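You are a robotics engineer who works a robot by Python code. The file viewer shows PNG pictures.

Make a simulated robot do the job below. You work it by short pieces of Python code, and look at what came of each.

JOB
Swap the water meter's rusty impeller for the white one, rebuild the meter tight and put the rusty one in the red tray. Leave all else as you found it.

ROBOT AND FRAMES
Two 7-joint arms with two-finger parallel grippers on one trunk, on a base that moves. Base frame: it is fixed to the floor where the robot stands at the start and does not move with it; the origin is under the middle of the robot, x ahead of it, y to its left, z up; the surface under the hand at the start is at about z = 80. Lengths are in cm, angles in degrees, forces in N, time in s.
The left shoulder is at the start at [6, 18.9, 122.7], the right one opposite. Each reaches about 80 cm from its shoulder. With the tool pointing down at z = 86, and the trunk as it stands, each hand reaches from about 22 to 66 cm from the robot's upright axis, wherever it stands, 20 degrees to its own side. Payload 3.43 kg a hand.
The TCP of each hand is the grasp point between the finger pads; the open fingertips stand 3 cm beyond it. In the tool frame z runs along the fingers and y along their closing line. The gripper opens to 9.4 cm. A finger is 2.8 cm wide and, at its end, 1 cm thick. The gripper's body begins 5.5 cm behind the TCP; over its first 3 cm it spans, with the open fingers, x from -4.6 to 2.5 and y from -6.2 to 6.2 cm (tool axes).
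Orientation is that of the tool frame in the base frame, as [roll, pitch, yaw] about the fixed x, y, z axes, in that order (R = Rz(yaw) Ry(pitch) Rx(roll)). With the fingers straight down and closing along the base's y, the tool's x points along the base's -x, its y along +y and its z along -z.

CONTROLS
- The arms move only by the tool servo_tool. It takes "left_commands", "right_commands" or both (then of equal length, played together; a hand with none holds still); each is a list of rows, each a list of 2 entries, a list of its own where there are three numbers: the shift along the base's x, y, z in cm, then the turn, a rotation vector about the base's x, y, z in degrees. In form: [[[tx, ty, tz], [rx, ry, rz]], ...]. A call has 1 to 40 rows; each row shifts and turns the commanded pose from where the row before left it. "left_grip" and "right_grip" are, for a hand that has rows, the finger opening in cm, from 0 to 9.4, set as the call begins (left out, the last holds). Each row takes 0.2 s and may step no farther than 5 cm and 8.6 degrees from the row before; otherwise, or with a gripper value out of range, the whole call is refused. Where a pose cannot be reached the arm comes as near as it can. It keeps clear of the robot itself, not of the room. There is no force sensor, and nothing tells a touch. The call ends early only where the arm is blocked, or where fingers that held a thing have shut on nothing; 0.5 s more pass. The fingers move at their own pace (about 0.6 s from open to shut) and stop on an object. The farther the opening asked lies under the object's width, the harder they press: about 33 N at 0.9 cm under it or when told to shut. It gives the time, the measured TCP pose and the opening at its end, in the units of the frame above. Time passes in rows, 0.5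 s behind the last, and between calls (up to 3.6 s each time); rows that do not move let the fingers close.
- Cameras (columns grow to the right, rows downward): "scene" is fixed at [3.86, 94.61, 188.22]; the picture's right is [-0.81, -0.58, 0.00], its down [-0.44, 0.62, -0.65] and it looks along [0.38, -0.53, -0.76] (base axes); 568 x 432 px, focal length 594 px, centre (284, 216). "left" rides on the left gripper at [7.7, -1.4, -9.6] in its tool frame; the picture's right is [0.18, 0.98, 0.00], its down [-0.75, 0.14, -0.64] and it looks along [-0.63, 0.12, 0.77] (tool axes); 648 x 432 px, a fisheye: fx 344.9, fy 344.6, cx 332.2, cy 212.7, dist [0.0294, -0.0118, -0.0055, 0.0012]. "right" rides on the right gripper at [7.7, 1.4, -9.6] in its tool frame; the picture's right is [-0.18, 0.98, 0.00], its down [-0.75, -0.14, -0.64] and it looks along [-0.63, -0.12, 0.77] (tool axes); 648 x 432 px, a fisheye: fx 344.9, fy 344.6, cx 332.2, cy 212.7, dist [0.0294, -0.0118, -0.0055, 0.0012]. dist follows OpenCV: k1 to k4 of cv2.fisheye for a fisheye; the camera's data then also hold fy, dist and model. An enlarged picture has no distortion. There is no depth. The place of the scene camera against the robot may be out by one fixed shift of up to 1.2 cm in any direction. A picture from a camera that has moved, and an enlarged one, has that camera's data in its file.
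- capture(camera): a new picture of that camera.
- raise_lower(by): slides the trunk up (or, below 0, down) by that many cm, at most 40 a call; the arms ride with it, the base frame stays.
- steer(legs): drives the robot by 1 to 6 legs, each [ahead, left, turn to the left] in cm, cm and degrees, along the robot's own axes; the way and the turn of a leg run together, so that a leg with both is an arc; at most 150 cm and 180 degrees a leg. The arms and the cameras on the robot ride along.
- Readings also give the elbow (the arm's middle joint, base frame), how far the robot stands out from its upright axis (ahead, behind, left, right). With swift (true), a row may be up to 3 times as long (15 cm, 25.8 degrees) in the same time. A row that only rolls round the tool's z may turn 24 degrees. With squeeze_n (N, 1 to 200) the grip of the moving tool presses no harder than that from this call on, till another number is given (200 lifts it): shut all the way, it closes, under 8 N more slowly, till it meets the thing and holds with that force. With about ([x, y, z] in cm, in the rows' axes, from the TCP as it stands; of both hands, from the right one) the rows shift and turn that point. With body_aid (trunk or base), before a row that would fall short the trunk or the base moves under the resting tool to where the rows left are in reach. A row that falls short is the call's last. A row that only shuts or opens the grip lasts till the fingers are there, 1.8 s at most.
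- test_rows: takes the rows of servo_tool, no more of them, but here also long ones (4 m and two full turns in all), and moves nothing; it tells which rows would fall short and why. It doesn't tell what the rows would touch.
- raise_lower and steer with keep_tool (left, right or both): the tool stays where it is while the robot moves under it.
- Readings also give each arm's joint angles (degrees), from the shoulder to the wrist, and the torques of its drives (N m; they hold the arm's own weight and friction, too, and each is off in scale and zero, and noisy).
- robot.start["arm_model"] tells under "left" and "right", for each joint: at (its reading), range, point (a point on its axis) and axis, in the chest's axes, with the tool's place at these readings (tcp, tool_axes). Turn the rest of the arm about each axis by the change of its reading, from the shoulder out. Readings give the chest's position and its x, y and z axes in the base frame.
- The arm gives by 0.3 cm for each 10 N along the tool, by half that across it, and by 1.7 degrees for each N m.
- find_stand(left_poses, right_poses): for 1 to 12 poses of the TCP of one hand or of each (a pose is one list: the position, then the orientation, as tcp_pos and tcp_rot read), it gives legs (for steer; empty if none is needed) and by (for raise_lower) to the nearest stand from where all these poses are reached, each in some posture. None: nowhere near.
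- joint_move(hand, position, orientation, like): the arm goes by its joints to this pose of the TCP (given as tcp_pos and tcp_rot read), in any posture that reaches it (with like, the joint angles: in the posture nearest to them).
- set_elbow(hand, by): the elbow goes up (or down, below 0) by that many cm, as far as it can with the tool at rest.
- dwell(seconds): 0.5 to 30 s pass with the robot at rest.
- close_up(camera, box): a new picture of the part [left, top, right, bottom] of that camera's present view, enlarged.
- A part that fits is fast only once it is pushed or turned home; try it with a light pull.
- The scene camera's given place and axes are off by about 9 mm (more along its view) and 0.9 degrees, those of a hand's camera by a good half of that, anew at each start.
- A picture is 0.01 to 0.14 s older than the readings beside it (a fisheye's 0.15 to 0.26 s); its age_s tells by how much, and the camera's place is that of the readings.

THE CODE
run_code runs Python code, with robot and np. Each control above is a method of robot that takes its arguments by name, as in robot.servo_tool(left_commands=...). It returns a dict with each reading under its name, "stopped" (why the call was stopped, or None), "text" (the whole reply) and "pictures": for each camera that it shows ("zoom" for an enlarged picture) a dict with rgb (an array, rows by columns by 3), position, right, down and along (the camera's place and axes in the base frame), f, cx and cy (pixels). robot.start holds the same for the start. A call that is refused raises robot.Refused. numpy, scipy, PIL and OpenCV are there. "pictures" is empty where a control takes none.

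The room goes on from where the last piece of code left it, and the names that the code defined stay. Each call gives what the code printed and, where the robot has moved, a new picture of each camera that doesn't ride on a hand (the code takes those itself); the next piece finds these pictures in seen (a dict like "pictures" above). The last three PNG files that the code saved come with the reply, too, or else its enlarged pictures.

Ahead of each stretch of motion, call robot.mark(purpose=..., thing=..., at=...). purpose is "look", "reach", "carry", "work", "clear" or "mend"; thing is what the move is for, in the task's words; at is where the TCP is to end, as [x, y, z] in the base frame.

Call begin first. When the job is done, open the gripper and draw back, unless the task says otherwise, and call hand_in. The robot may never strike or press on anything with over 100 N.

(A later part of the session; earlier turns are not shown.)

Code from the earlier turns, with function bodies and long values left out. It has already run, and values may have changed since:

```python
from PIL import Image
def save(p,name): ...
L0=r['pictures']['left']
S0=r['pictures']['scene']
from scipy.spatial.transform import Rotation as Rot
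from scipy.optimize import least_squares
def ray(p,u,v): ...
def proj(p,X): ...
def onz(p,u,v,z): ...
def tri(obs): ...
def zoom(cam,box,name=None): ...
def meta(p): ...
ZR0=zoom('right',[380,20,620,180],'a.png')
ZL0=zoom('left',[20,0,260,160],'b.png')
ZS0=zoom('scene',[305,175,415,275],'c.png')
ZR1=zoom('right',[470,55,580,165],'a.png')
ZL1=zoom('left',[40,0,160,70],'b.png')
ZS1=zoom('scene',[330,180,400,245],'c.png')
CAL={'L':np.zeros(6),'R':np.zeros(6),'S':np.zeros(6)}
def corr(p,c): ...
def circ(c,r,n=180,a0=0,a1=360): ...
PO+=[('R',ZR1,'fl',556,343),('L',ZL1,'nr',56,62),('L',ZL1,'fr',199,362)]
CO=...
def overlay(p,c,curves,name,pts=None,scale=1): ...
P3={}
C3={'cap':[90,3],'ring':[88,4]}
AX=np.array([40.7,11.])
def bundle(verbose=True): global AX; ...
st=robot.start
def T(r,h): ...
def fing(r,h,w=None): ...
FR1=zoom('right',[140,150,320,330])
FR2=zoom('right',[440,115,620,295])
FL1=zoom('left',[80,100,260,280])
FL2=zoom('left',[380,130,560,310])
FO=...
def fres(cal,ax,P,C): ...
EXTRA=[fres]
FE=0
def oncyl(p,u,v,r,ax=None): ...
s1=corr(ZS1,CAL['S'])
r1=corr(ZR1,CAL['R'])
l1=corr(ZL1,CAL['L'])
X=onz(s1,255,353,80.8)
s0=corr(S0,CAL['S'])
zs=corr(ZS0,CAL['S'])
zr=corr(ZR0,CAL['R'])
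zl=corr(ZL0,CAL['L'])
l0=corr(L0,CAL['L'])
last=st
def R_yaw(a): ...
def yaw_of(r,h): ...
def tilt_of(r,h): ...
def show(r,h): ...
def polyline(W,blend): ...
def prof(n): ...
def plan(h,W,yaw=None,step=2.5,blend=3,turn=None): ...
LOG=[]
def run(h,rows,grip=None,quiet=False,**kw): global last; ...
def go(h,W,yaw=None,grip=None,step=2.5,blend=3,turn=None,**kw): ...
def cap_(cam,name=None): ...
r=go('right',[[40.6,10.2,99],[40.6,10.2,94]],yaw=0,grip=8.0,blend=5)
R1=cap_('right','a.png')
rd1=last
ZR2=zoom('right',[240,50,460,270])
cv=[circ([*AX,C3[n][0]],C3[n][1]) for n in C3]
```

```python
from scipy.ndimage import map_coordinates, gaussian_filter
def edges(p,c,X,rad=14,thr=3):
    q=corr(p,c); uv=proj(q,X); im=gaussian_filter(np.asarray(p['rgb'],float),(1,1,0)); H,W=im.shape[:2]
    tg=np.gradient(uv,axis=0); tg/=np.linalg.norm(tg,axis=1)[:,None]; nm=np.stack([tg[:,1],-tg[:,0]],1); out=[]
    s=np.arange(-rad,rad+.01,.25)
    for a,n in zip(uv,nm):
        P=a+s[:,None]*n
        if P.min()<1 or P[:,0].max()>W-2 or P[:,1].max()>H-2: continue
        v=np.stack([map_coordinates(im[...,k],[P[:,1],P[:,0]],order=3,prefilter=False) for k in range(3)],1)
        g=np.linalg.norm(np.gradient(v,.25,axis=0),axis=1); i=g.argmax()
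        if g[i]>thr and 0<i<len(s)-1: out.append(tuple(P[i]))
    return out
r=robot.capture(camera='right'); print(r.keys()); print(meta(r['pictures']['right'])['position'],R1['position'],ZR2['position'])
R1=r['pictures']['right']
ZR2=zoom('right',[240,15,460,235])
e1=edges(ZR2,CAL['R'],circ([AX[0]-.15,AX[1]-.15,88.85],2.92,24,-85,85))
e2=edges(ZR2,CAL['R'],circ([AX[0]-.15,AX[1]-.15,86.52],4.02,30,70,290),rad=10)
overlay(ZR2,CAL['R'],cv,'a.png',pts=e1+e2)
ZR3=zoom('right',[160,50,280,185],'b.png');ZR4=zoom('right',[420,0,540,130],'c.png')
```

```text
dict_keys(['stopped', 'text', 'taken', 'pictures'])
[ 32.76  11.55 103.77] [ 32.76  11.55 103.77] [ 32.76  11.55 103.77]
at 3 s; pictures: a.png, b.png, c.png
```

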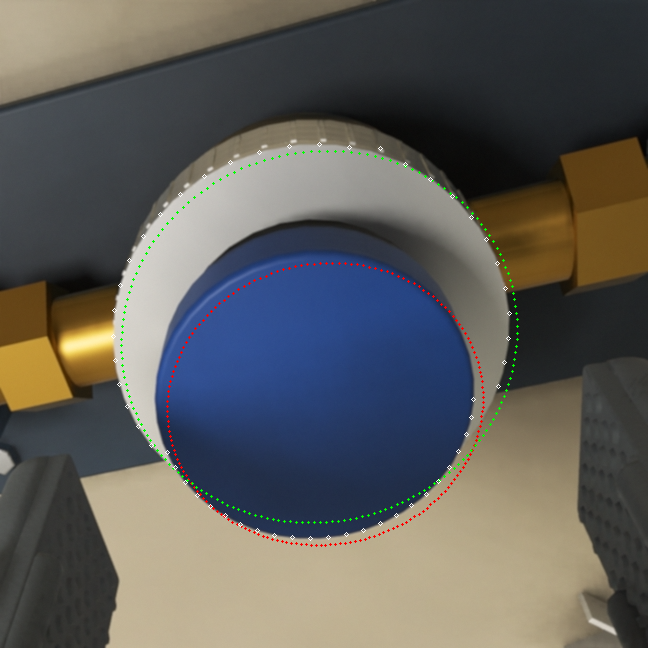

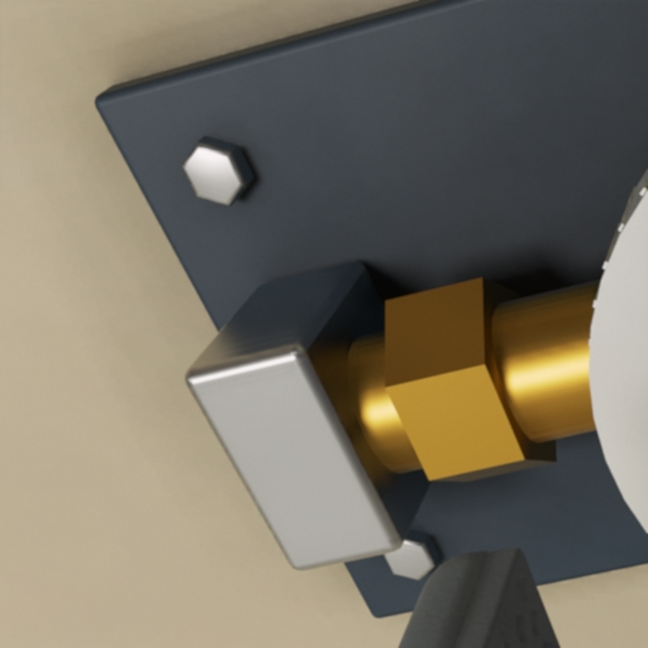

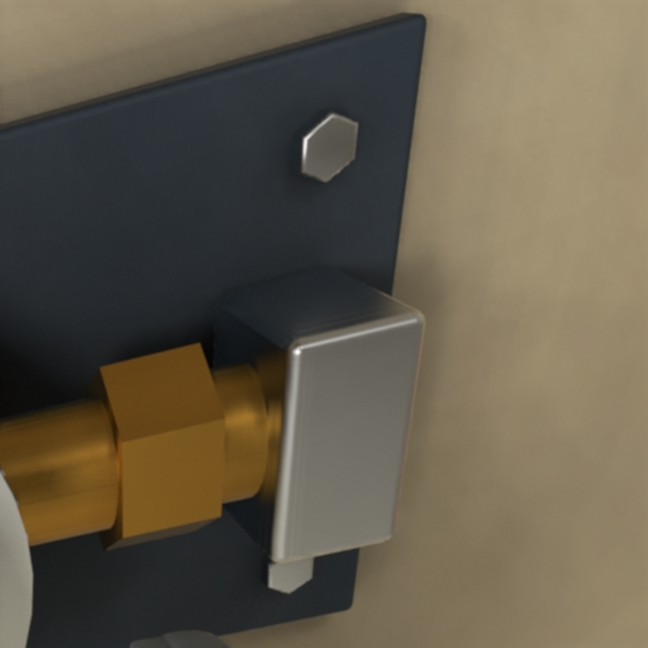

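```python
PO+=[('R',ZR3,'nr',213,175),('R',ZR3,'fr',409,560),('R',ZR3,'c_nr',96,99),('R',ZR4,'nl',331,148),('R',ZR4,'c_nl',426,16)]
CO+=[('R',ZR2,'cap',e1),('R',ZR2,'ring',e2)]
VN={}
def vkey(p): return tuple(np.round(p['position'],2))
def corr2(p,c,n=None):
    q=corr(p,c)
    if n is None: n=VN.get(vkey(p))
    if n is None: return q
    piv=np.array(p['position'])+12.4*np.array(p['along']); Rm=Rot.from_rotvec(np.radians(n[:3])).as_matrix()
    q['position']=piv+Rm@(q['position']-piv)+n[3:]
    for k in('right','down','along'): q[k]=Rm@q[k]
    return q
def rays(p,uv):
    if p.get('model')=='fisheye': return np.array([ray(p,u,v)[1] for u,v in uv])
    uv=np.array(uv,float); d=np.outer((uv[:,0]-p['cx'])/p['f'],p['right'])+np.outer((uv[:,1]-p['cy'])/p['f'],p['down'])+p['along']
    return d/np.linalg.norm(d,axis=1)[:,None]
def bundle(verbose=True):
    global AX
    pn=sorted({o[2] for o in PO}); cn=sorted({o[2] for o in CO}); vk=sorted({vkey(o[1]) for o in PO+CO if o[0]!='S'})
    for n in pn:
        if n not in P3: P3[n]=tri([(o[1],o[3],o[4]) for o in PO if o[2]==n])[0]
    x0=np.concatenate([CAL['L'],CAL['R'],CAL['S'],AX]+[P3[n] for n in pn]+[C3[n] for n in cn]+[VN.get(k,np.zeros(6)) for k in vk])
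    def un(x):
        cal={'L':x[:6],'R':x[6:12],'S':x[12:18]}; ax=x[18:20]
        P={n:x[20+3*i:23+3*i] for i,n in enumerate(pn)}; b=20+3*len(pn)
        C={n:x[b+2*i:b+2*i+2] for i,n in enumerate(cn)}; b+=2*len(cn)
        V={k:x[b+6*i:b+6*i+6] for i,k in enumerate(vk)}
        return cal,ax,P,C,V
    def res(x):
        cal,ax,P,C,V=un(x); r=[]; z6=np.zeros(6)
        sg=np.array([.35]*3+[.45]*3)
        r+=list(cal['L']/sg)+list(cal['R']/sg)+list(cal['S']/np.array([.55]*3+[.7,.7,1.]))
        for k in vk: r+=list(V[k]/np.array([.08]*3+[.035]*3))
        for cam,p,n,u,v in PO:
            o,d=ray(corr2(p,cal[cam],V.get(vkey(p),z6)),u,v); w=P[n]-o; D=np.linalg.norm(w)
            r+=list((w/D-d)/(0.0015 if cam!='S' else 0.0005))
        for cam,p,n,uv in CO:
            q=corr2(p,cal[cam],V.get(vkey(p),z6)); wt=min(1,np.sqrt(8/len(uv)))
            d=rays(q,uv); D=(C[n][0]-q['position'][2])/d[:,2]; X=q['position']+d*D[:,None]
            r+=list(wt*(np.linalg.norm(X[:,:2]-ax,axis=1)-C[n][1])/D/(0.0018 if cam!='S' else 0.0005))
        for f in EXTRA: r+=list(f(cal,ax,P,C))
        return np.array(r)
    s=least_squares(res,x0,loss='soft_l1',f_scale=2,max_nfev=25)
    cal,AX,P,C,V=un(s.x); CAL.update(cal);P3.update(P);C3.update(C);VN.update(V)
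    sd=un(np.sqrt(np.diag(np.linalg.pinv(s.jac.T@s.jac))))
    if verbose:
        print('rms',np.sqrt(np.mean(s.fun**2)),'max',np.abs(s.fun).max()); print(cal); print('AX',AX,sd[1]); print(P); print(C,sd[3]); print(list(V.values()))
def level(cal,ax,P,C):
    z=np.array([P[k][2] for k in('nr','nl','fr','fl')]); m=np.mean([P[k][:2] for k in('nr','nl','fr','fl')],0)
    return list((z-z.mean())/.02)+list((m-ax)/.05)
EXTRA=[fres,level]
bundle()
```

```text
rms 0.6358407934695156 max 3.261012048885309
{'L': array([-0.03, -0.31,  0.09,  0.45,  0.01, -0.1 ]), 'R': array([-0.11, -0.45,  0.08, -0.81, -0.38,  0.38]), 'S': array([-0.15,  0.42,  0.16,  0.4 , -1.03,  0.31])}
AX [40.59 10.08] [0.08 0.05]
{'c_nl': array([35.19, 21.37, 80.56]), 'c_nr': array([36.09, -1.52, 80.57]), 'fl': array([43.75, 20.19, 81.11]), 'fr': array([44.57,  0.25, 81.11]), 'nl': array([36.58, 19.92, 81.11]), 'nr': array([37.38, -0.02, 81.11])}
{'cap': array([88.69,  2.91]), 'ring': array([86.35,  4.04])} {'cap': array([0.11, 0.01]), 'ring': array([0.11, 0.02])}
[array([ 0.01,  0.  ,  0.01, -0.01, -0.02, -0.01]), array([-0.01, -0.02, -0.02,  0.04,  0.03,  0.02]), array([-0.01,  0.  , -0.02, -0.02, -0.  , -0.01])]
at 3 s; pictures: none, as the robot has not moved
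```

```python
Z0=[[0,0,0],[0,0,0]]
def grip(h,w,**kw): return run(h,[Z0],w,**kw)
go('right',[[40.59,10.08,90.4]],yaw=0,step=1.5)
grip('right',0,squeeze_n=30)
ZR5=zoom('right',[220,60,500,300]); cv=[circ([*AX,C3[n][0]],C3[n][1]) for n in C3]
overlay(ZR5,CAL['R'],cv+fing(last,'right'),'a.png')
zoom('left',[20,0,200,100],'b.png')
```

```text
right pos [40.41  9.79 90.24] yaw 0.1 tilt [ 0.  -0.1] w 8.0 j7 40.1 tq [0.65, -14.95, -8.94, -2.71, -0.04, -0.08, -0.03] stop None t 4.4
right pos [40.52  9.95 90.2 ] yaw 0.0 tilt [0.1 0.2] w 5.82 j7 39.9 tq [2.03, -14.68, -8.41, -1.89, -0.3, 0.49, -0.01] stop None t 5.4
at 5 s; pictures: scene, a.png, b.png
```

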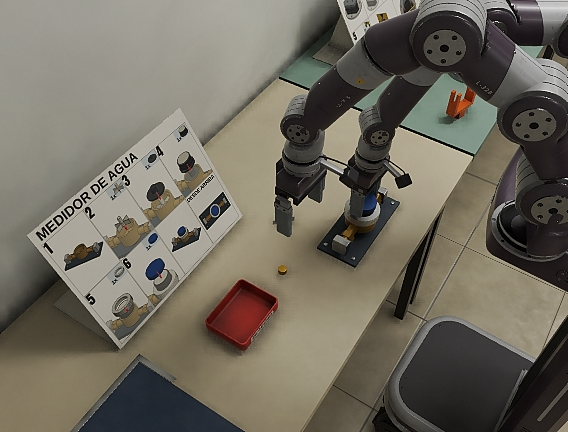

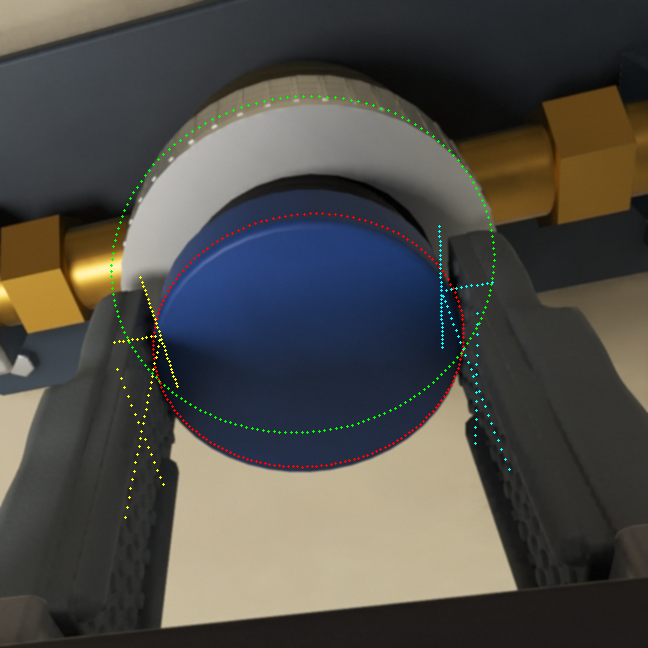

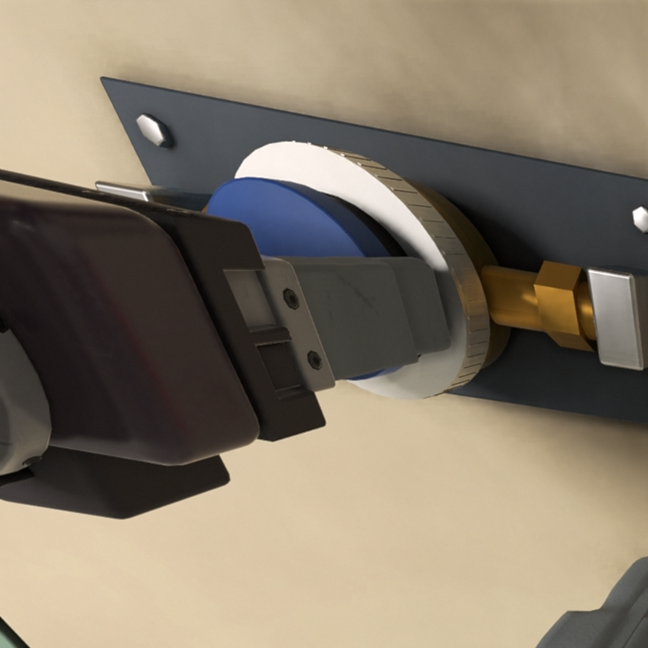

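```python
for l in LOG: print(l['left_tcp_pos'],l['left_tcp_rot'],l['chest position'],l['right_joint angles'])
rdcap=last
robot.mark(purpose='work',thing='pull the blue cap off the meter',at=[40.6,10.1,92])
run('right',[[[0,0.03,0.2],[0,0,0]]]*3+[[[0,0,0.25],[0,0,0]]]*3)
zoom('right',[220,60,500,300],'a.png')
zoom('scene',[330,180,400,245],'b.png')
```

```text
[43.53, 31.83, 105.32] [-179.9, -0.1, -180.0] [0.26, 0.2, 122.62] [-40.1, 48.6, 18.6, 81.6, -0.2, 30.9, 40.3]
[43.53, 31.83, 105.33] [-179.9, -0.1, -180.0] [0.27, 0.2, 122.62] [-39.9, 53.8, 19.8, 78.7, -0.2, 27.7, 40.1]
[43.6, 31.88, 105.25] [-179.9, -0.1, -180.0] [0.24, 0.24, 122.62] [-39.8, 53.8, 19.8, 78.7, 0.0, 27.5, 39.9]
right pos [40.64  9.99 91.67] yaw 0.0 tilt [0.1 0.1] w 5.82 j7 40.0 tq [0.31, -14.01, -9.44, -3.26, -0.09, 0.07, 0.03] stop None t 6.9
at 7 s; pictures: scene, a.png, b.png
```

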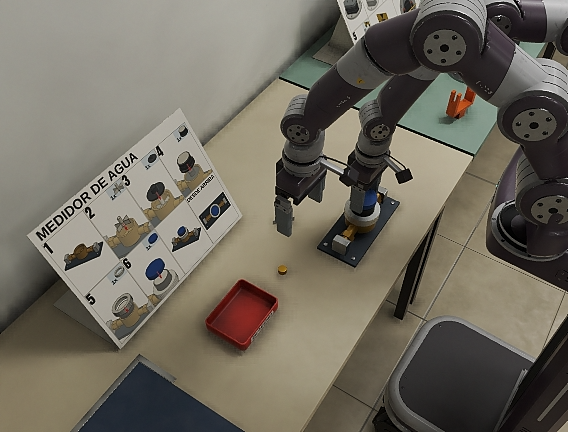

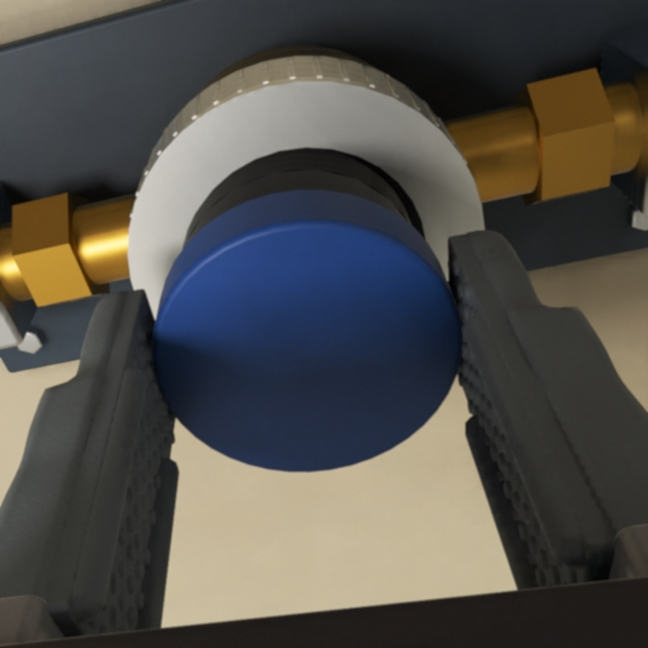

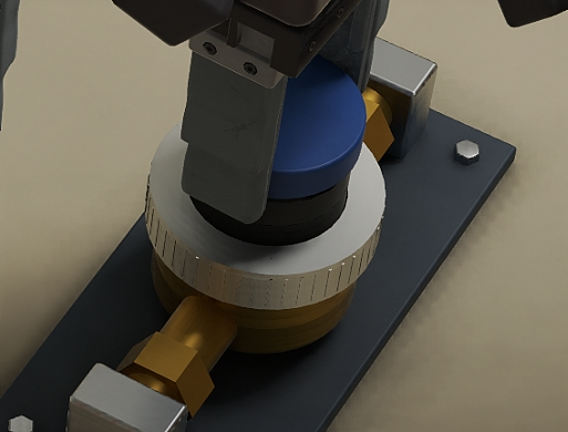

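```python
def fk(r,h):
    m=st['arm_model'][h]; q=np.array(r[h+'_joint angles'])-np.array(m['at'])
    p=np.array(m['tcp'],float); A=np.array(m['tool_axes'],float).T
    for i in range(6,-1,-1):
        ax=np.array(m['axis'][i]); Rm=Rot.from_rotvec(ax/np.linalg.norm(ax)*np.radians(q[i])).as_matrix(); o=np.array(m['point'][i])
        p=o+Rm@(p-o); A=Rm@A
    C=np.array(r['chest axes']).T
    return np.array(r['chest position'])+C@p
for l in [st]+LOG: print(l['right_tcp_pos'],fk(l,'right'),l['left_tcp_pos'],fk(l,'left'))
ZR6=zoom('right',[220,60,500,300]); R2=cap_('right')
ZR7=zoom('right',[140,60,260,210],'b.png');ZR8=zoom('right',[430,0,560,160],'c.png')
e5a=edges(ZR5,CAL['R'],circ([*AX,88.55],2.9,20,-55,55)); e5b=edges(ZR5,CAL['R'],circ([*AX,86.2],4.0,30,100,260),rad=12)
e6=edges(ZR6,CAL['R'],circ([*AX,86.2],4.0,30,95,265),rad=12)
overlay(ZR5,CAL['R'],cv,'a.png',pts=e5a+e5b);a=np.array(Image.open('a.png'))
overlay(ZR6,CAL['R'],cv,'a.png',pts=e6);b=np.array(Image.open('a.png'));Image.fromarray(np.hstack([a,b])).save('a.png')
```

```text
[34.54, -5.67, 104.55] [ 34.39  -5.67 104.53] [43.5, 31.78, 105.34] [ 43.43  31.86 105.32]
[40.52, 10.21, 94.17] [40.5  10.16 94.26] [43.53, 31.83, 105.32] [ 43.49  31.86 105.38]
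[40.41, 9.79, 90.24] [40.37  9.83 90.34] [43.53, 31.83, 105.33] [ 43.5   31.86 105.37]
[40.52, 9.95, 90.2] [40.42  9.88 90.34] [43.6, 31.88, 105.25] [ 43.49  31.83 105.37]
[40.64, 9.99, 91.67] [40.59  9.92 91.77] [43.61, 31.85, 105.26] [ 43.49  31.85 105.38]
at 7 s; pictures: b.png, c.png, a.png
```

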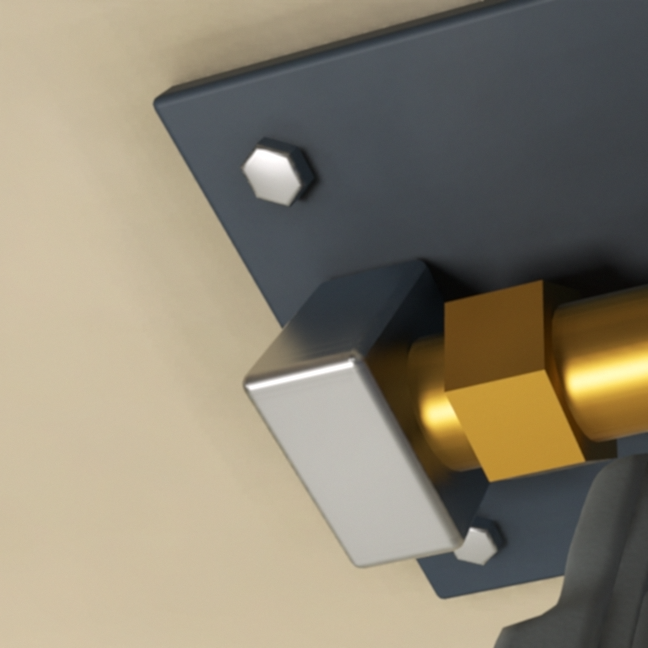

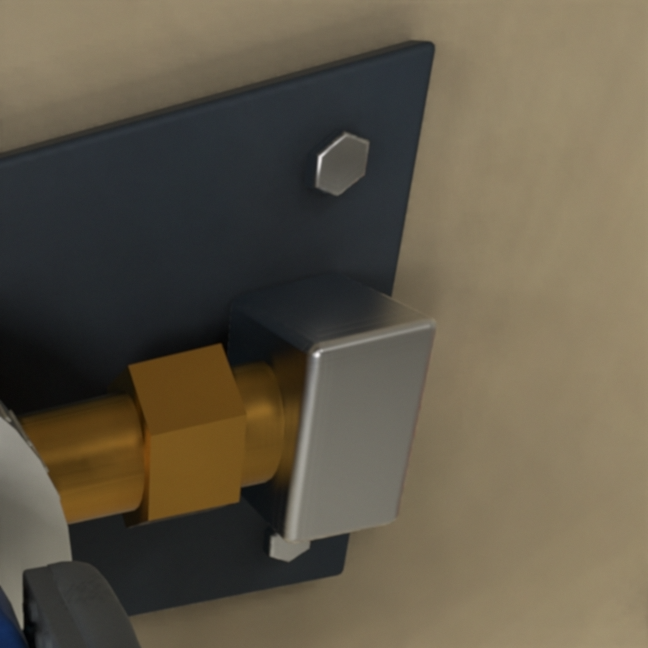

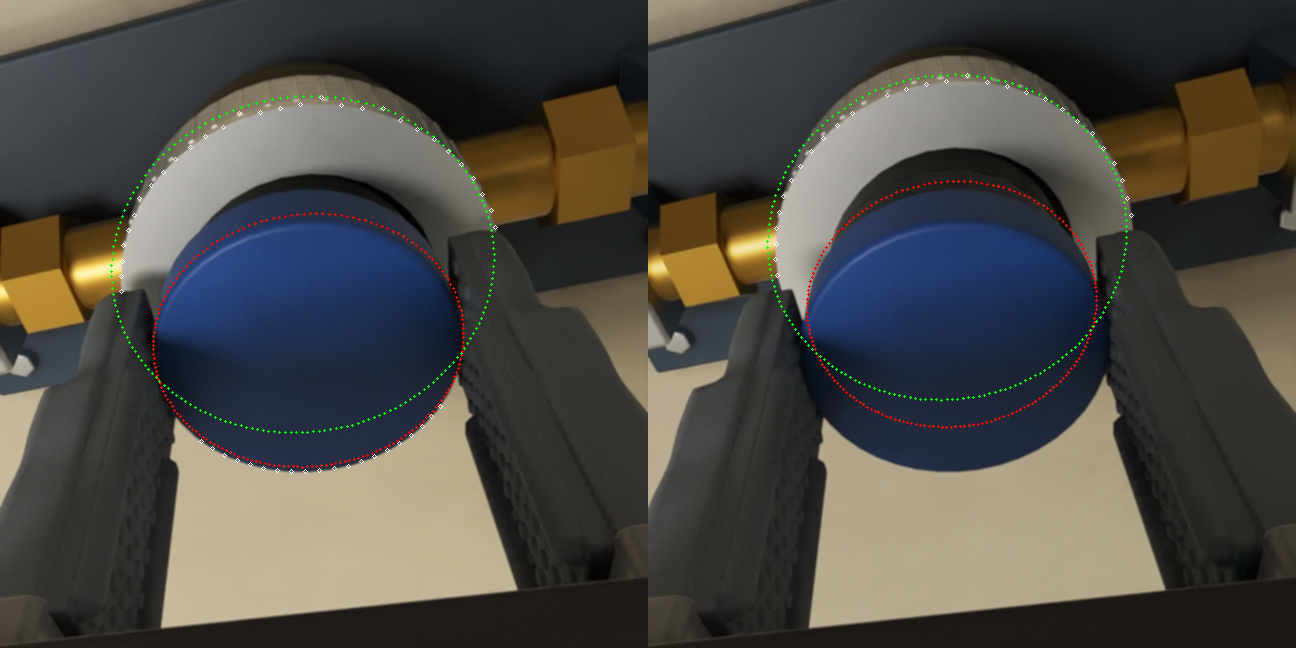

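```python
PO+=[('R',ZR7,'nr',272,177),('R',ZR7,'fr',475,547),('R',ZR7,'c_nr',154,101),('R',ZR8,'nl',343,164),('R',ZR8,'c_nl',435,42)]
for n,a,b in [('nut1',(387,387),(446,390)),('nut2',(484,364),(545,370)),('nut3',(429,480),(490,481)),('nut4',(524,460),(585,462))]: PO+=[('R',ZR3,n,*a),('R',ZR7,n,*b)]
PO+=[('R',ZR0,'nut1',111,407),('R',ZR0,'nut2',144,400),('R',ZR0,'nut3',112,434),('R',ZR0,'nut4',143,428)]
CO+=[('R',ZR5,'cap',e5a),('R',ZR5,'ring',e5b),('R',ZR6,'ring',e6)]
bundle()
def zbelow(p,u,v,xy):
    o,d=ray(p,u,v); t=(np.array(xy)-o[:2])@d[:2]/(d[:2]@d[:2]); return o+t*d
q=corr2(ZR7,CAL['R']); a=onz(q,154,101,P3['c_nr'][2]); print(a,zbelow(q,167,89,a[:2]))
q=corr2(ZR8,CAL['R']); a=onz(q,435,42,P3['c_nl'][2]); print(a,zbelow(q,413,40,a[:2]))
ZS2=zoom('scene',[310,225,382,280],'a.png')
```

```text
rms 0.722846472668001 max 3.981696027611744
{'L': array([-0.19, -0.27,  0.04,  0.46, -0.02, -0.08]), 'R': array([-0.23, -0.44,  0.19, -0.83, -0.42,  0.36]), 'S': array([-0.11,  0.35,  0.18,  0.44, -0.96,  0.27])}
AX [40.69 10.13] [0.07 0.04]
{'c_nl': array([35.31, 21.41, 80.55]), 'c_nr': array([36.22, -1.5 , 80.53]), 'fl': array([43.86, 20.24, 81.1 ]), 'fr': array([44.71,  0.31, 81.09]), 'nl': array([36.69, 19.97, 81.1 ]), 'nr': array([37.5 ,  0.02, 81.09]), 'nut1': array([40.28,  2.47, 83.8 ]), 'nut2': array([40.15,  4.11, 83.98]), 'nut3': array([41.86,  2.53, 83.88]), 'nut4': array([41.77,  4.16, 83.95])}
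{'cap': array([88.67,  2.91]), 'ring': array([86.32,  4.04])} {'cap': array([0.1 , 0.01]), 'ring': array([0.11, 0.01])}
[array([ 0.02, -0.02, -0.  ,  0.  , -0.01, -0.01]), array([-0.02, -0.05,  0.05,  0.14,  0.09,  0.02]), array([ 0.  ,  0.02,  0.  , -0.03, -0.01, -0.01]), array([-0.01,  0.04, -0.07, -0.03, -0.07,  0.  ]), array([-0.  , -0.01, -0.02, -0.01,  0.01, -0.01])]
[36.24 -1.52 80.53] [36.21 -1.52 80.01]
[35.31 21.4  80.55] [35.3  21.4  79.84]
at 7 s; pictures: a.png
```

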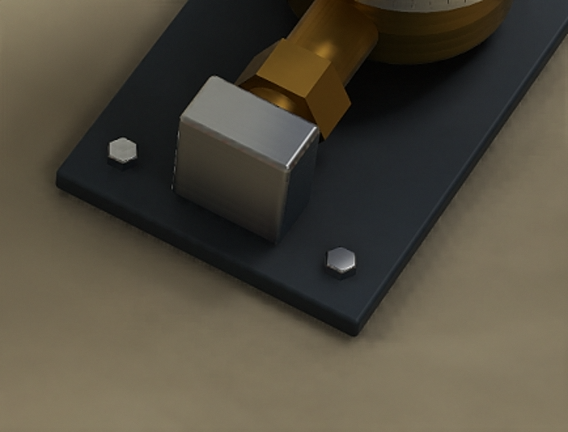

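```python
CAPXY=[39,-10]
robot.mark(purpose='carry',thing='blue cap to the table',at=[*CAPXY,83.1])
go('right',[[40.65,10.0,95],[*CAPXY,95],[*CAPXY,83.15]],yaw=0,blend=5)
cap_('right','a.png'); zoom('scene',[350,130,440,215],'b.png')
```

```text
right pos [ 38.89 -10.05  83.08] yaw 0.0 tilt [-0.2 -0.2] w 5.82 j7 15.6 tq [0.44, -12.87, -6.87, -0.65, -0.11, -0.07, 0.05] stop None t 10.3
at 10 s; pictures: scene, a.png, b.png
```

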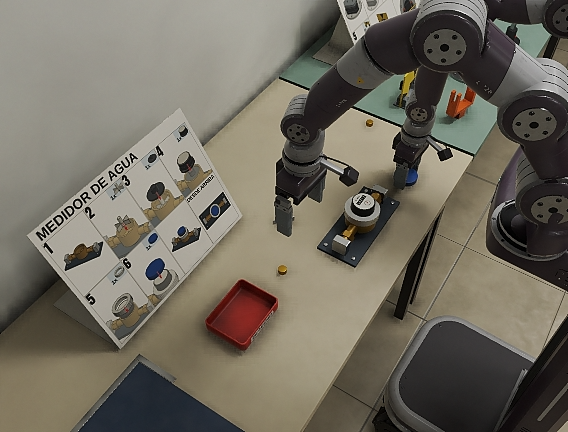

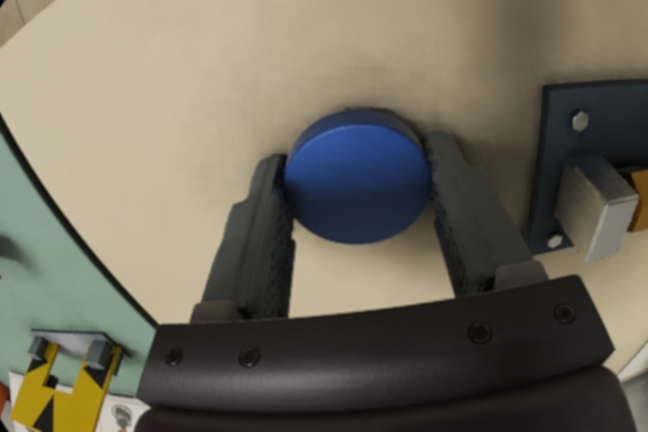

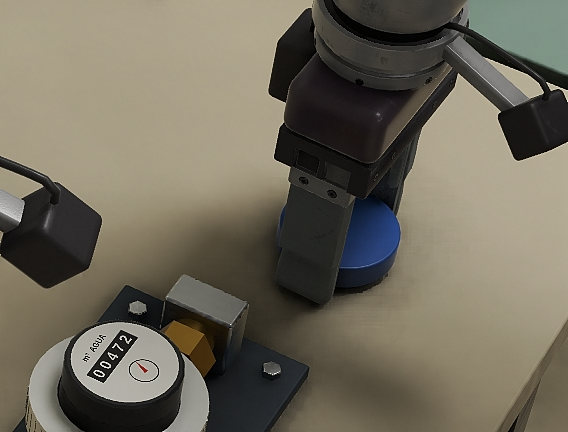

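```python
rdcapdown=last
ZR9=zoom('right',[520,70,648,270],'a.png')
ZSdial=zoom('scene',[330,180,400,245]); ZLdial=zoom('left',[40,0,160,70])
robot.mark(purpose='clear',thing='blue cap',at=[*CAPXY,83.1])
grip('right',7.5)
robot.mark(purpose='reach',thing='screw ring of the meter',at=[40.69,10.13,87.8])
rows=plan('right',[[38.9,-10.05,95],[40.69,10.13,96],[40.69,10.13,92.8]],blend=5,step=2.0)
# turn only once the tips are above the cap
n=len(rows); z=np.cumsum([r_[0][2] for r_ in rows]); i0=int(np.argmax(z>1.8))+1; f=np.diff(prof(n-i0)); print(n,i0,f.max()*120)
for r_,df in zip(rows[i0:],f): r_[1]=[0,0,float(-120*df)]
run('right',rows,9.4)
ZR10=zoom('right',[220,20,500,300]); cv=[circ([*AX,C3[n][0]],C3[n][1]) for n in C3]
overlay(ZR10,CAL['R'],cv+fing(last,'right'),'b.png'); R3=cap_('right','c.png')
```

```text
right pos [ 38.89 -10.05  83.12] yaw 0.0 tilt [-0.2 -0.2] w 7.45 j7 15.8 tq [0.38, -12.36, -7.1, -0.92, -0.04, 0.02, 0.01] stop None t 10.9
19 2 8.00000000000001
right pos [40.61 10.28 92.73] yaw -120.1 tilt [-0.15 -0.26] w 9.34 j7 160.4 tq [0.39, -14.93, -9.13, -2.88, -0.02, -0.1, -0.02] stop None t 15.1
at 15 s; pictures: scene, a.png, b.png, c.png
```

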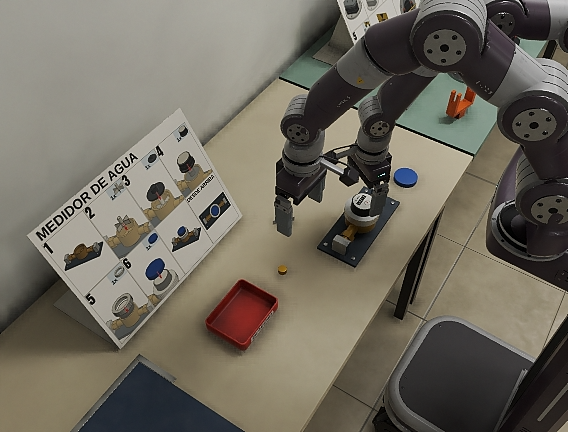

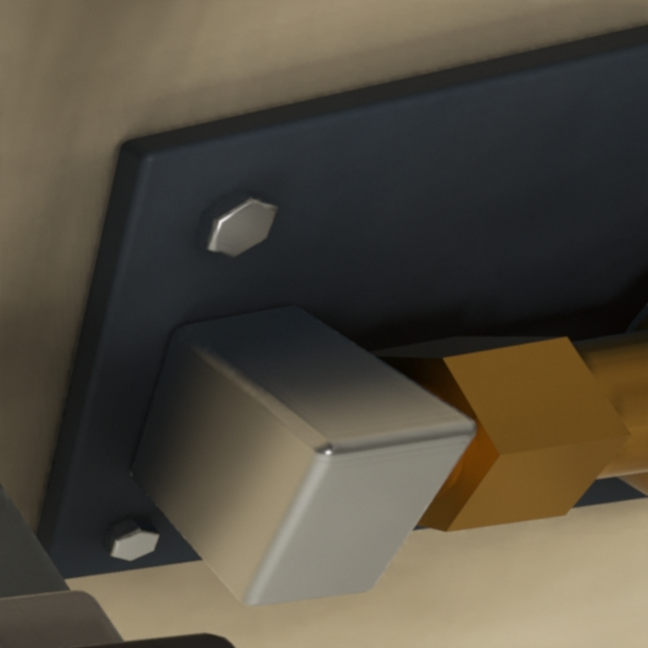

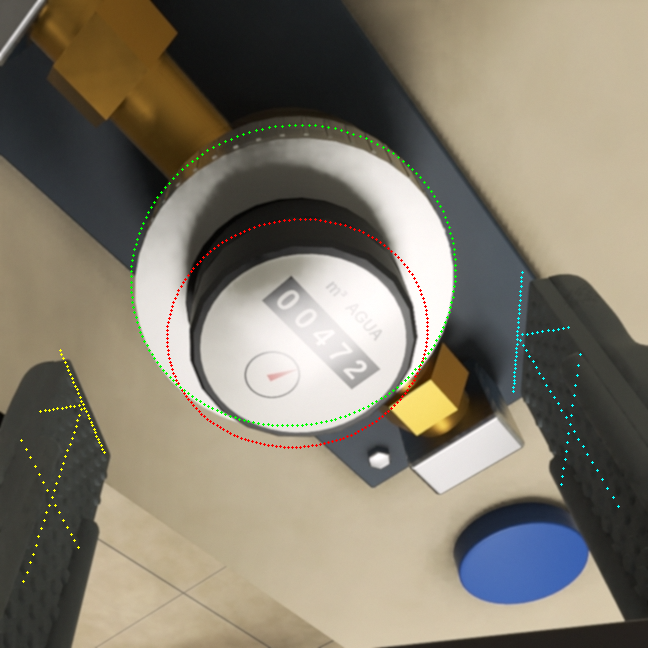

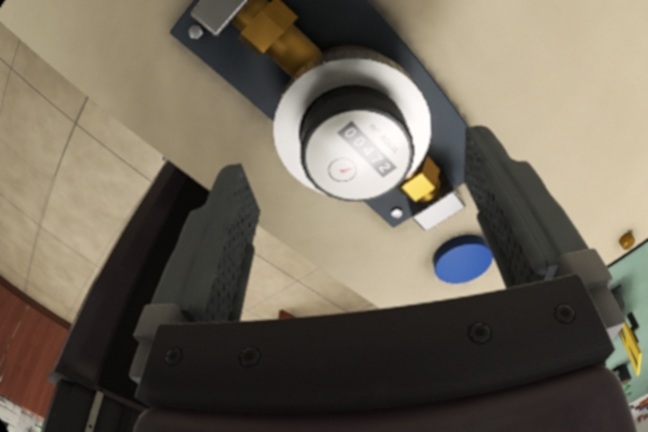

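```python
for p,rd in((FR1,st),(ZR2,rd1),(ZR5,rdcap),(ZR9,rdcapdown),(ZR10,last)):
    t,Rm=T(rd,'right'); print(Rm.T@(p['position']-t),(Rm.T@p['along']).round(4).tolist(),(Rm.T@p['right']).round(4).tolist())
e10=edges(ZR10,CAL['R'],circ([AX[0]-.15,AX[1]-.2,86.3],4.02,16,-70,20)),edges(ZR10,CAL['R'],circ([AX[0]-.15,AX[1]-.2,86.3],4.02,16,80,170))
e10=e10[0]+e10[1]
overlay(ZR10,CAL['R'],cv,'a.png',pts=e10)
ZR11=zoom('right',[160,0,310,90],'b.png');ZR12=zoom('right',[370,150,500,290],'c.png')
```

```text
[ 7.76  1.38 -9.69] [-0.6334, -0.119, 0.7646] [-0.1839, 0.9829, 0.0007]
[ 7.74  1.34 -9.62] [-0.6299, -0.1171, 0.7678] [-0.1857, 0.9826, -0.0025]
[ 7.64  1.47 -9.79] [-0.6313, -0.1208, 0.7661] [-0.1842, 0.9829, 0.0032]
[ 7.69  1.51 -9.69] [-0.6318, -0.1176, 0.7661] [-0.1849, 0.9828, -0.0015]
[ 7.57  1.49 -9.69] [-0.6302, -0.1163, 0.7676] [-0.1808, 0.9835, 0.0005]
at 15 s; pictures: a.png, b.png, c.png
```

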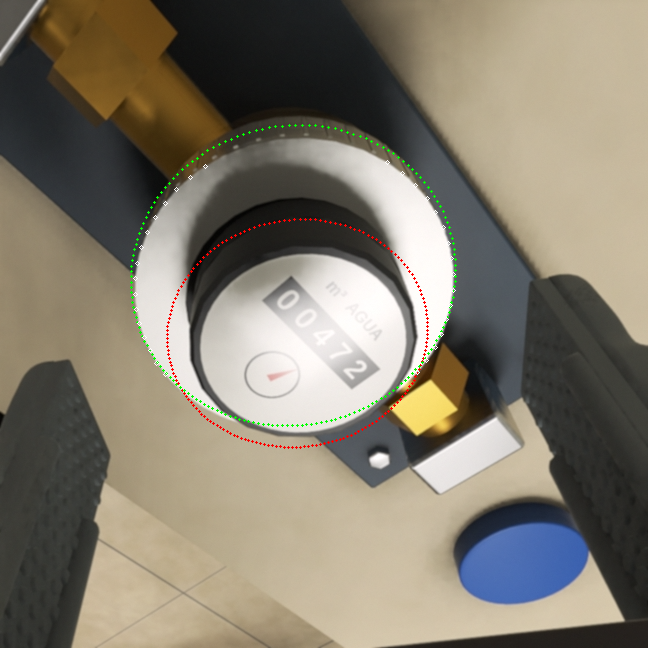

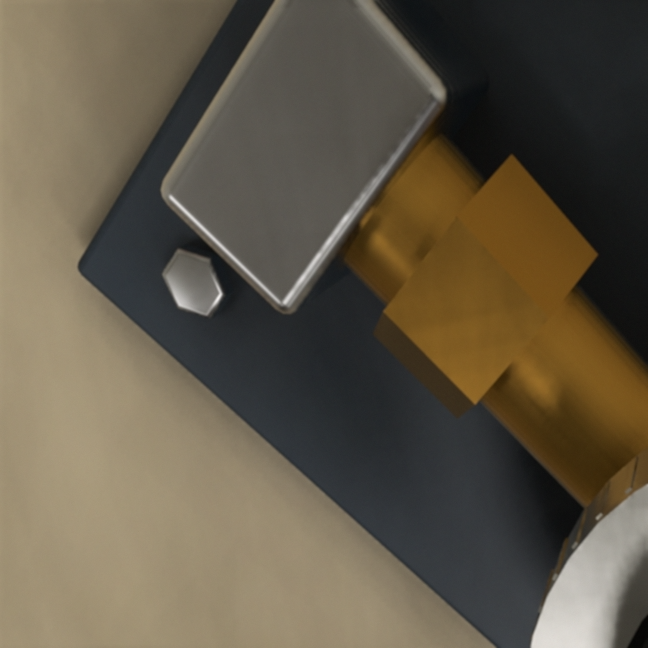

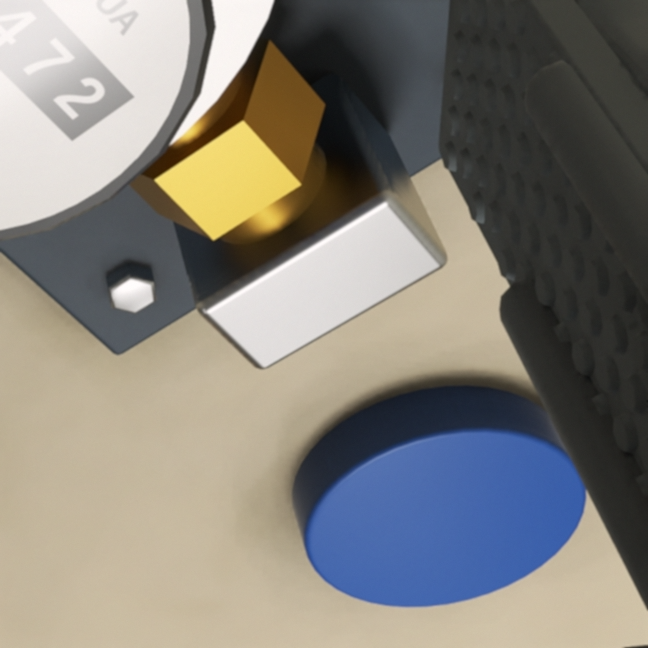

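```python
def mount(cam):
    s=1 if cam in('R','right') else -1
    a=np.radians(10.6)*s; rt=np.array([-np.sin(a),np.cos(a),0]); e=np.array([np.cos(a),np.sin(a),0]); b=np.radians(39.97)
    al=-np.sin(b)*e+np.array([0,0,np.cos(b)]); dn=np.cross(al,rt)
    return np.array([7.69,1.44*s,-9.64]),np.stack([rt,dn,al],1)
def toolpose(p,cam):
    m,A=mount(cam); Rm=np.stack([p['right'],p['down'],p['along']],1)@A.T
    return np.array(p['position'])-Rm@m,Rm
for p,rd in((FR1,st),(ZR2,rd1),(ZR5,rdcap),(ZR6,LOG[3]),(ZR9,rdcapdown),(ZR10,last)):
    print(toolpose(p,'R')[0]-fk(rd,'right'),np.array(rd['right_tcp_pos'])-fk(rd,'right'))
print(toolpose(FL1,'L')[0],toolpose(ZLdial,'L')[0],toolpose(cap_('left'),'L')[0])
def fres(cal,ax,P,C):
    r=[]
    for cam,p,h,rd,sx,sy,u,v in FO:
        t,R=toolpose(p,cam); X=t+R@np.array([sx*1.3,sy*(rd[h+'_width']/2+FE),2.95])
        o,d=ray(corr(p,cal[cam]),u,v); w=X-o
        r+=list((w-d*(w@d))/0.1)
    return r
def fingp(p,cam,w):
    t,R=toolpose(p,cam); out=[]
    for s in (-1,1):
        X=[[x,s*w/2,3] for x in np.linspace(-1.4,1.4,29)]+[[0,s*w/2,z] for z in np.linspace(0,3,16)]+[[0,s*(w/2+y),3] for y in np.linspace(0,1,11)]
        out.append(t+np.array(X)@R.T)
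    return out
EXTRA=[fres,level]
PO+=[('R',ZR11,'nl',192,283),('R',ZR11,'c_nl',78,268),('R',ZR12,'nr',132,296),('R',ZR12,'c_nr',119,354),('R',ZR12,'nut1',214,241),('R',ZR12,'nut2',154,181),('R',ZR12,'nut3',302,184),('R',ZR12,'nut4',245,121),
('R',ZR9,'nr',242,226),('R',ZR9,'fr',135,545),('R',ZR9,'nut1',499,454),('R',ZR9,'nut2',631,435),('R',ZR9,'nut3',444,531),('R',ZR9,'nut4',565,515)]
CO+=[('R',ZR10,'ring',e10)]
bundle()
```

```text
[ 0.1  -0.07  0.09] [ 0.15 -0.    0.02]
[-0.05 -0.03 -0.13] [ 0.02  0.05 -0.09]
[0.14 0.07 0.01] [ 0.1   0.07 -0.14]
[-0.01  0.05 -0.15] [ 0.05  0.07 -0.1 ]
[-0.    0.08 -0.12] [-0.    0.01 -0.17]
[ 0.1   0.06 -0.02] [ 0.09  0.19 -0.06]
[ 43.57  31.83 105.36] [ 43.53  31.86 105.38] [ 43.54  31.89 105.37]
rms 0.7199711729947025 max 4.07496419953586
{'L': array([-0.06, -0.43,  0.17,  0.55,  0.09, -0.21]), 'R': array([-0.13, -0.56,  0.28, -0.9 , -0.39,  0.09]), 'S': array([-0.15,  0.47,  0.29,  0.21, -1.08, -0.51])}
AX [40.56 10.06] [0.03 0.03]
{'c_nl': array([35.17, 21.41, 80.57]), 'c_nr': array([36.02, -1.63, 80.55]), 'fl': array([43.77, 20.21, 81.1 ]), 'fr': array([44.55,  0.17, 81.1 ]), 'nl': array([36.57, 19.98, 81.1 ]), 'nr': array([37.31, -0.12, 81.09]), 'nut1': array([40.05,  2.39, 83.98]), 'nut2': array([39.99,  4.  , 84.01]), 'nut3': array([41.66,  2.44, 83.99]), 'nut4': array([41.6 ,  4.05, 84.01])}
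{'cap': array([88.76,  2.93]), 'ring': array([86.37,  4.07])} {'cap': array([0.08, 0.01]), 'ring': array([0.09, 0.01])}
[array([-0.03,  0.01, -0.01, -0.01, -0.04, -0.01]), array([ 0.06, -0.02, -0.02,  0.01,  0.02,  0.08]), array([-0.01, -0.06,  0.01,  0.14,  0.09, -0.02]), array([-0.  ,  0.02,  0.  , -0.04, -0.01, -0.05]), array([-0.01,  0.03, -0.11, -0.03, -0.07, -0.04]), array([-0.01, -0.  , -0.03, -0.02,  0.01, -0.  ]), array([0.01, 0.02, 0.08, 0.02, 0.01, 0.09])]
at 15 s; pictures: none, as the robot has not moved
```

```python
FKB={'right':np.array([.05,.05,-.09]),'left':np.array([.07,0,-.03])}
def cur(h):
    a=np.array(last[h+'_tcp_pos']); b=toolpose(cap_(h),h)[0]; c=fk(last,h)+FKB[h]
    if np.linalg.norm(c-(a+b)/2)>0.25: return (a+b)/2
    return (a+b+c)/3
def plan(h,W,yaw=None,step=2.5,blend=3,turn=None):
    p0=cur(h); Rm=T(last,h)[1]; P=polyline([p0]+list(W),blend)
    s=np.concatenate([[0],np.cumsum(np.linalg.norm(np.diff(P,axis=0),axis=1))])
    rv=np.zeros(3)
    if yaw is not None: rv=np.degrees((R_yaw(yaw)*Rot.from_matrix(Rm).inv()).as_rotvec())
    if turn is not None: rv=np.array([0,0,turn],float)
    n=1
    while np.diff(prof(n)).max()*s[-1]>step or np.diff(prof(n)).max()*np.linalg.norm(rv)>8.4: n+=1
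    f=prof(n); Q=np.stack([np.interp(f*s[-1],s,P[:,k]) for k in range(3)],1)
    return [[[float(x) for x in d],[float(x) for x in rv*df]] for d,df in zip(np.diff(Q,axis=0),np.diff(f))]
print(cur('right'))
go('right',[[*AX,87.85]],yaw=-120,step=1.2); print(cur('right'))
ZR13=zoom('right',[200,40,520,320]); cv=[circ([*AX,C3['ring'][0]],C3['ring'][1])]
overlay(ZR13,CAL['R'],cv+fingp(ZR13,'R',9.4),'a.png')
```

```text
[40.6  10.19 92.73]
right pos [40.72 10.07 87.91] yaw -119.8 tilt [-0.2   0.46] w 9.34 j7 158.9 tq [0.24, -15.08, -8.81, -2.58, -0.04, -0.09, 0.02] stop None t 16.9
[40.75 10.03 87.97]
at 17 s; pictures: scene, a.png
```

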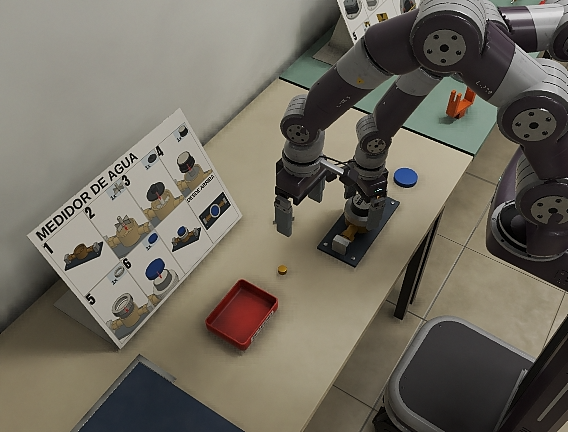

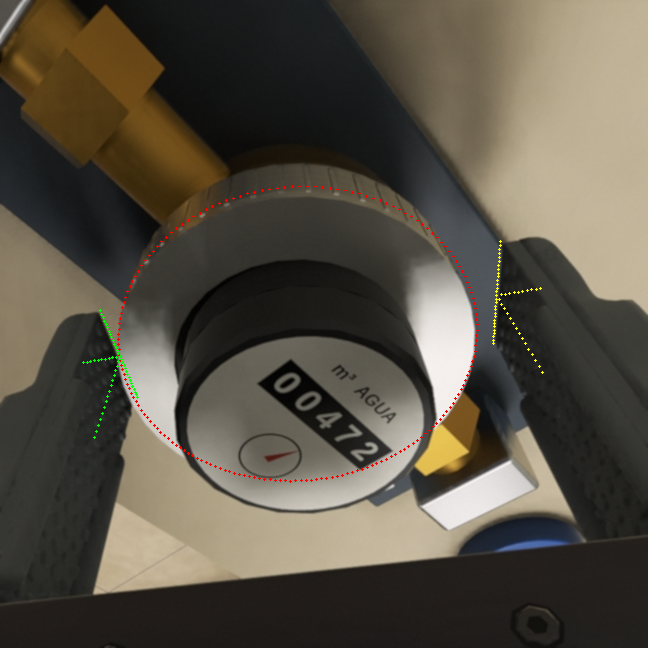

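```python
rows=plan('right',[[*AX,87.85]],yaw=-120)
run('right',rows+[Z0]*2,0,squeeze_n=200); print(cur('right')); rdring0=last
ZRa=zoom('right',[200,40,520,320],'a.png'); ZSa=zoom('scene',[330,180,400,245])
robot.mark(purpose='work',thing='unscrew the ring',at=[*AX,88.0])
def twist(h,deg,dz=0,step=8.4,**kw):
    n=1
    while np.diff(prof(n)).max()*abs(deg)>step: n+=1
    return run(h,[[[0,0,float(dz*f)],[0,0,float(deg*f)]] for f in np.diff(prof(n))],**kw)
twist('right',60,0.04,step=7); print(cur('right'))
ZRb=zoom('right',[200,40,520,320],'b.png'); ZSb=zoom('scene',[330,180,400,245])
Image.fromarray(np.hstack([ZSa['rgb'],ZSb['rgb']]).astype(np.uint8)).save('c.png')
```

```text
right pos [40.57 10.19 87.89] yaw -120.2 tilt [0.19 0.12] w 8.07 j7 160.1 tq [1.37, -13.35, -7.52, -1.58, -0.16, 0.32, -0.12] stop None t 17.8
[40.57 10.17 87.92]
right pos [40.52 10.19 87.91] yaw -60.2 tilt [0.09 0.05] w 8.07 j7 100.3 tq [1.49, -12.82, -7.17, -1.46, -0.14, 0.4, -0.05] stop None t 20.2
[40.48 10.24 87.97]
at 20 s; pictures: scene, a.png, b.png, c.png
```

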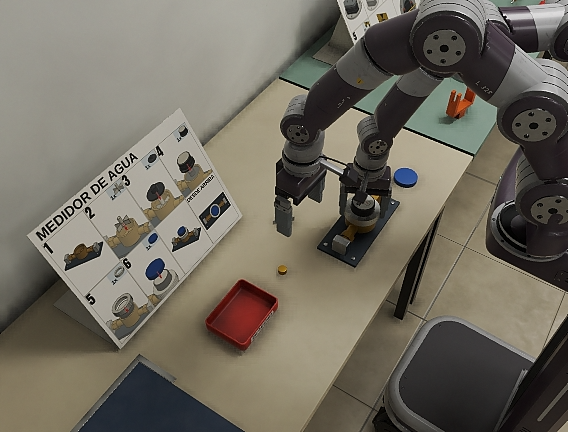

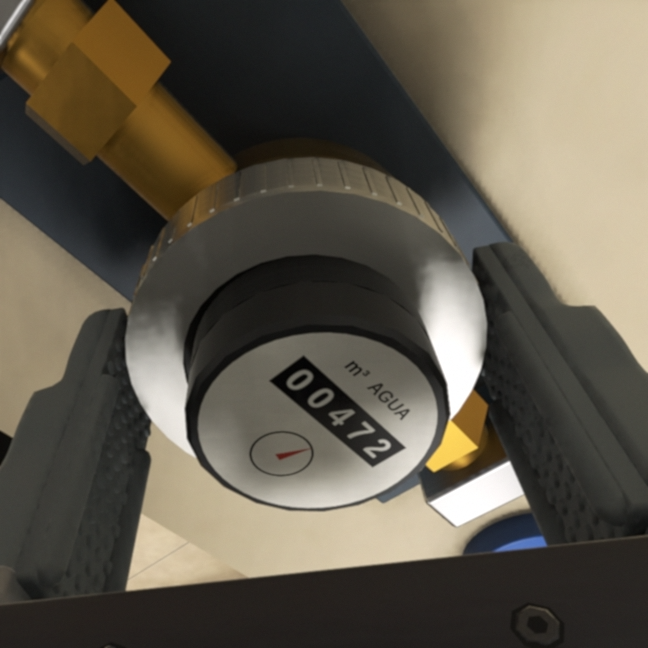

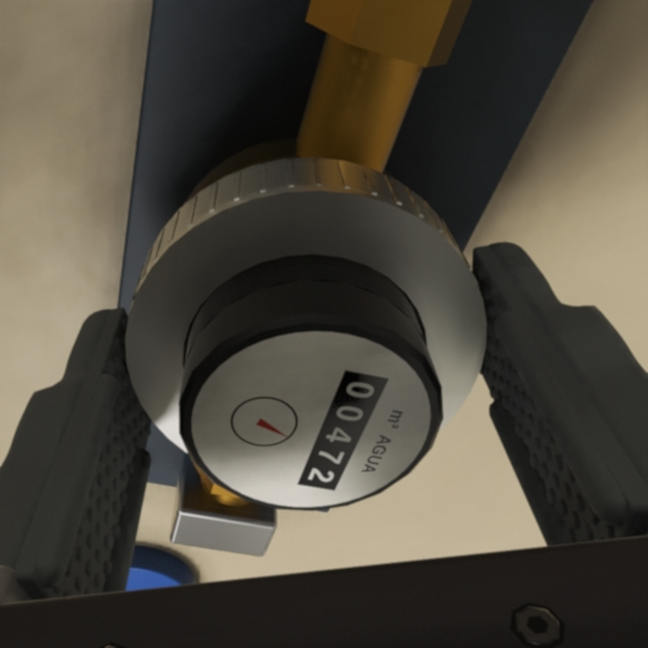

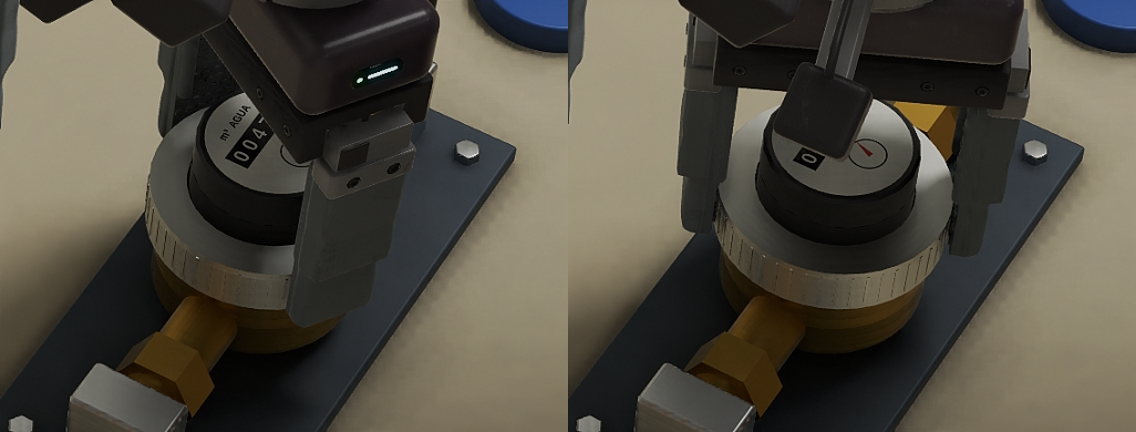

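```python
def twist(h,deg,d=(0,0,0),step=8.4,**kw):
    n=1
    while np.diff(prof(n)).max()*abs(deg)>step: n+=1
    return run(h,[[[float(x*f) for x in d],[0,0,float(deg*f)]] for f in np.diff(prof(n))],**kw)
r=twist('right',150,(0,0.1,0.2)); print(cur('right'))
ZRc=zoom('right',[200,40,520,320],'b.png'); ZSc=zoom('scene',[330,180,400,245])
Image.fromarray(np.hstack([ZSb['rgb'],ZSc['rgb']]).astype(np.uint8)).save('c.png')
```

```text
right pos [40.51  9.98 88.09] yaw 89.7 tilt [-0.1 -0.2] w 8.07 j7 -49.5 tq [-1.38, -13.43, -8.3, -2.44, 0.49, 0.37, -0.01] stop None t 24.4
[40.5  10.06 88.  ]
at 24 s; pictures: scene, b.png, c.png
```

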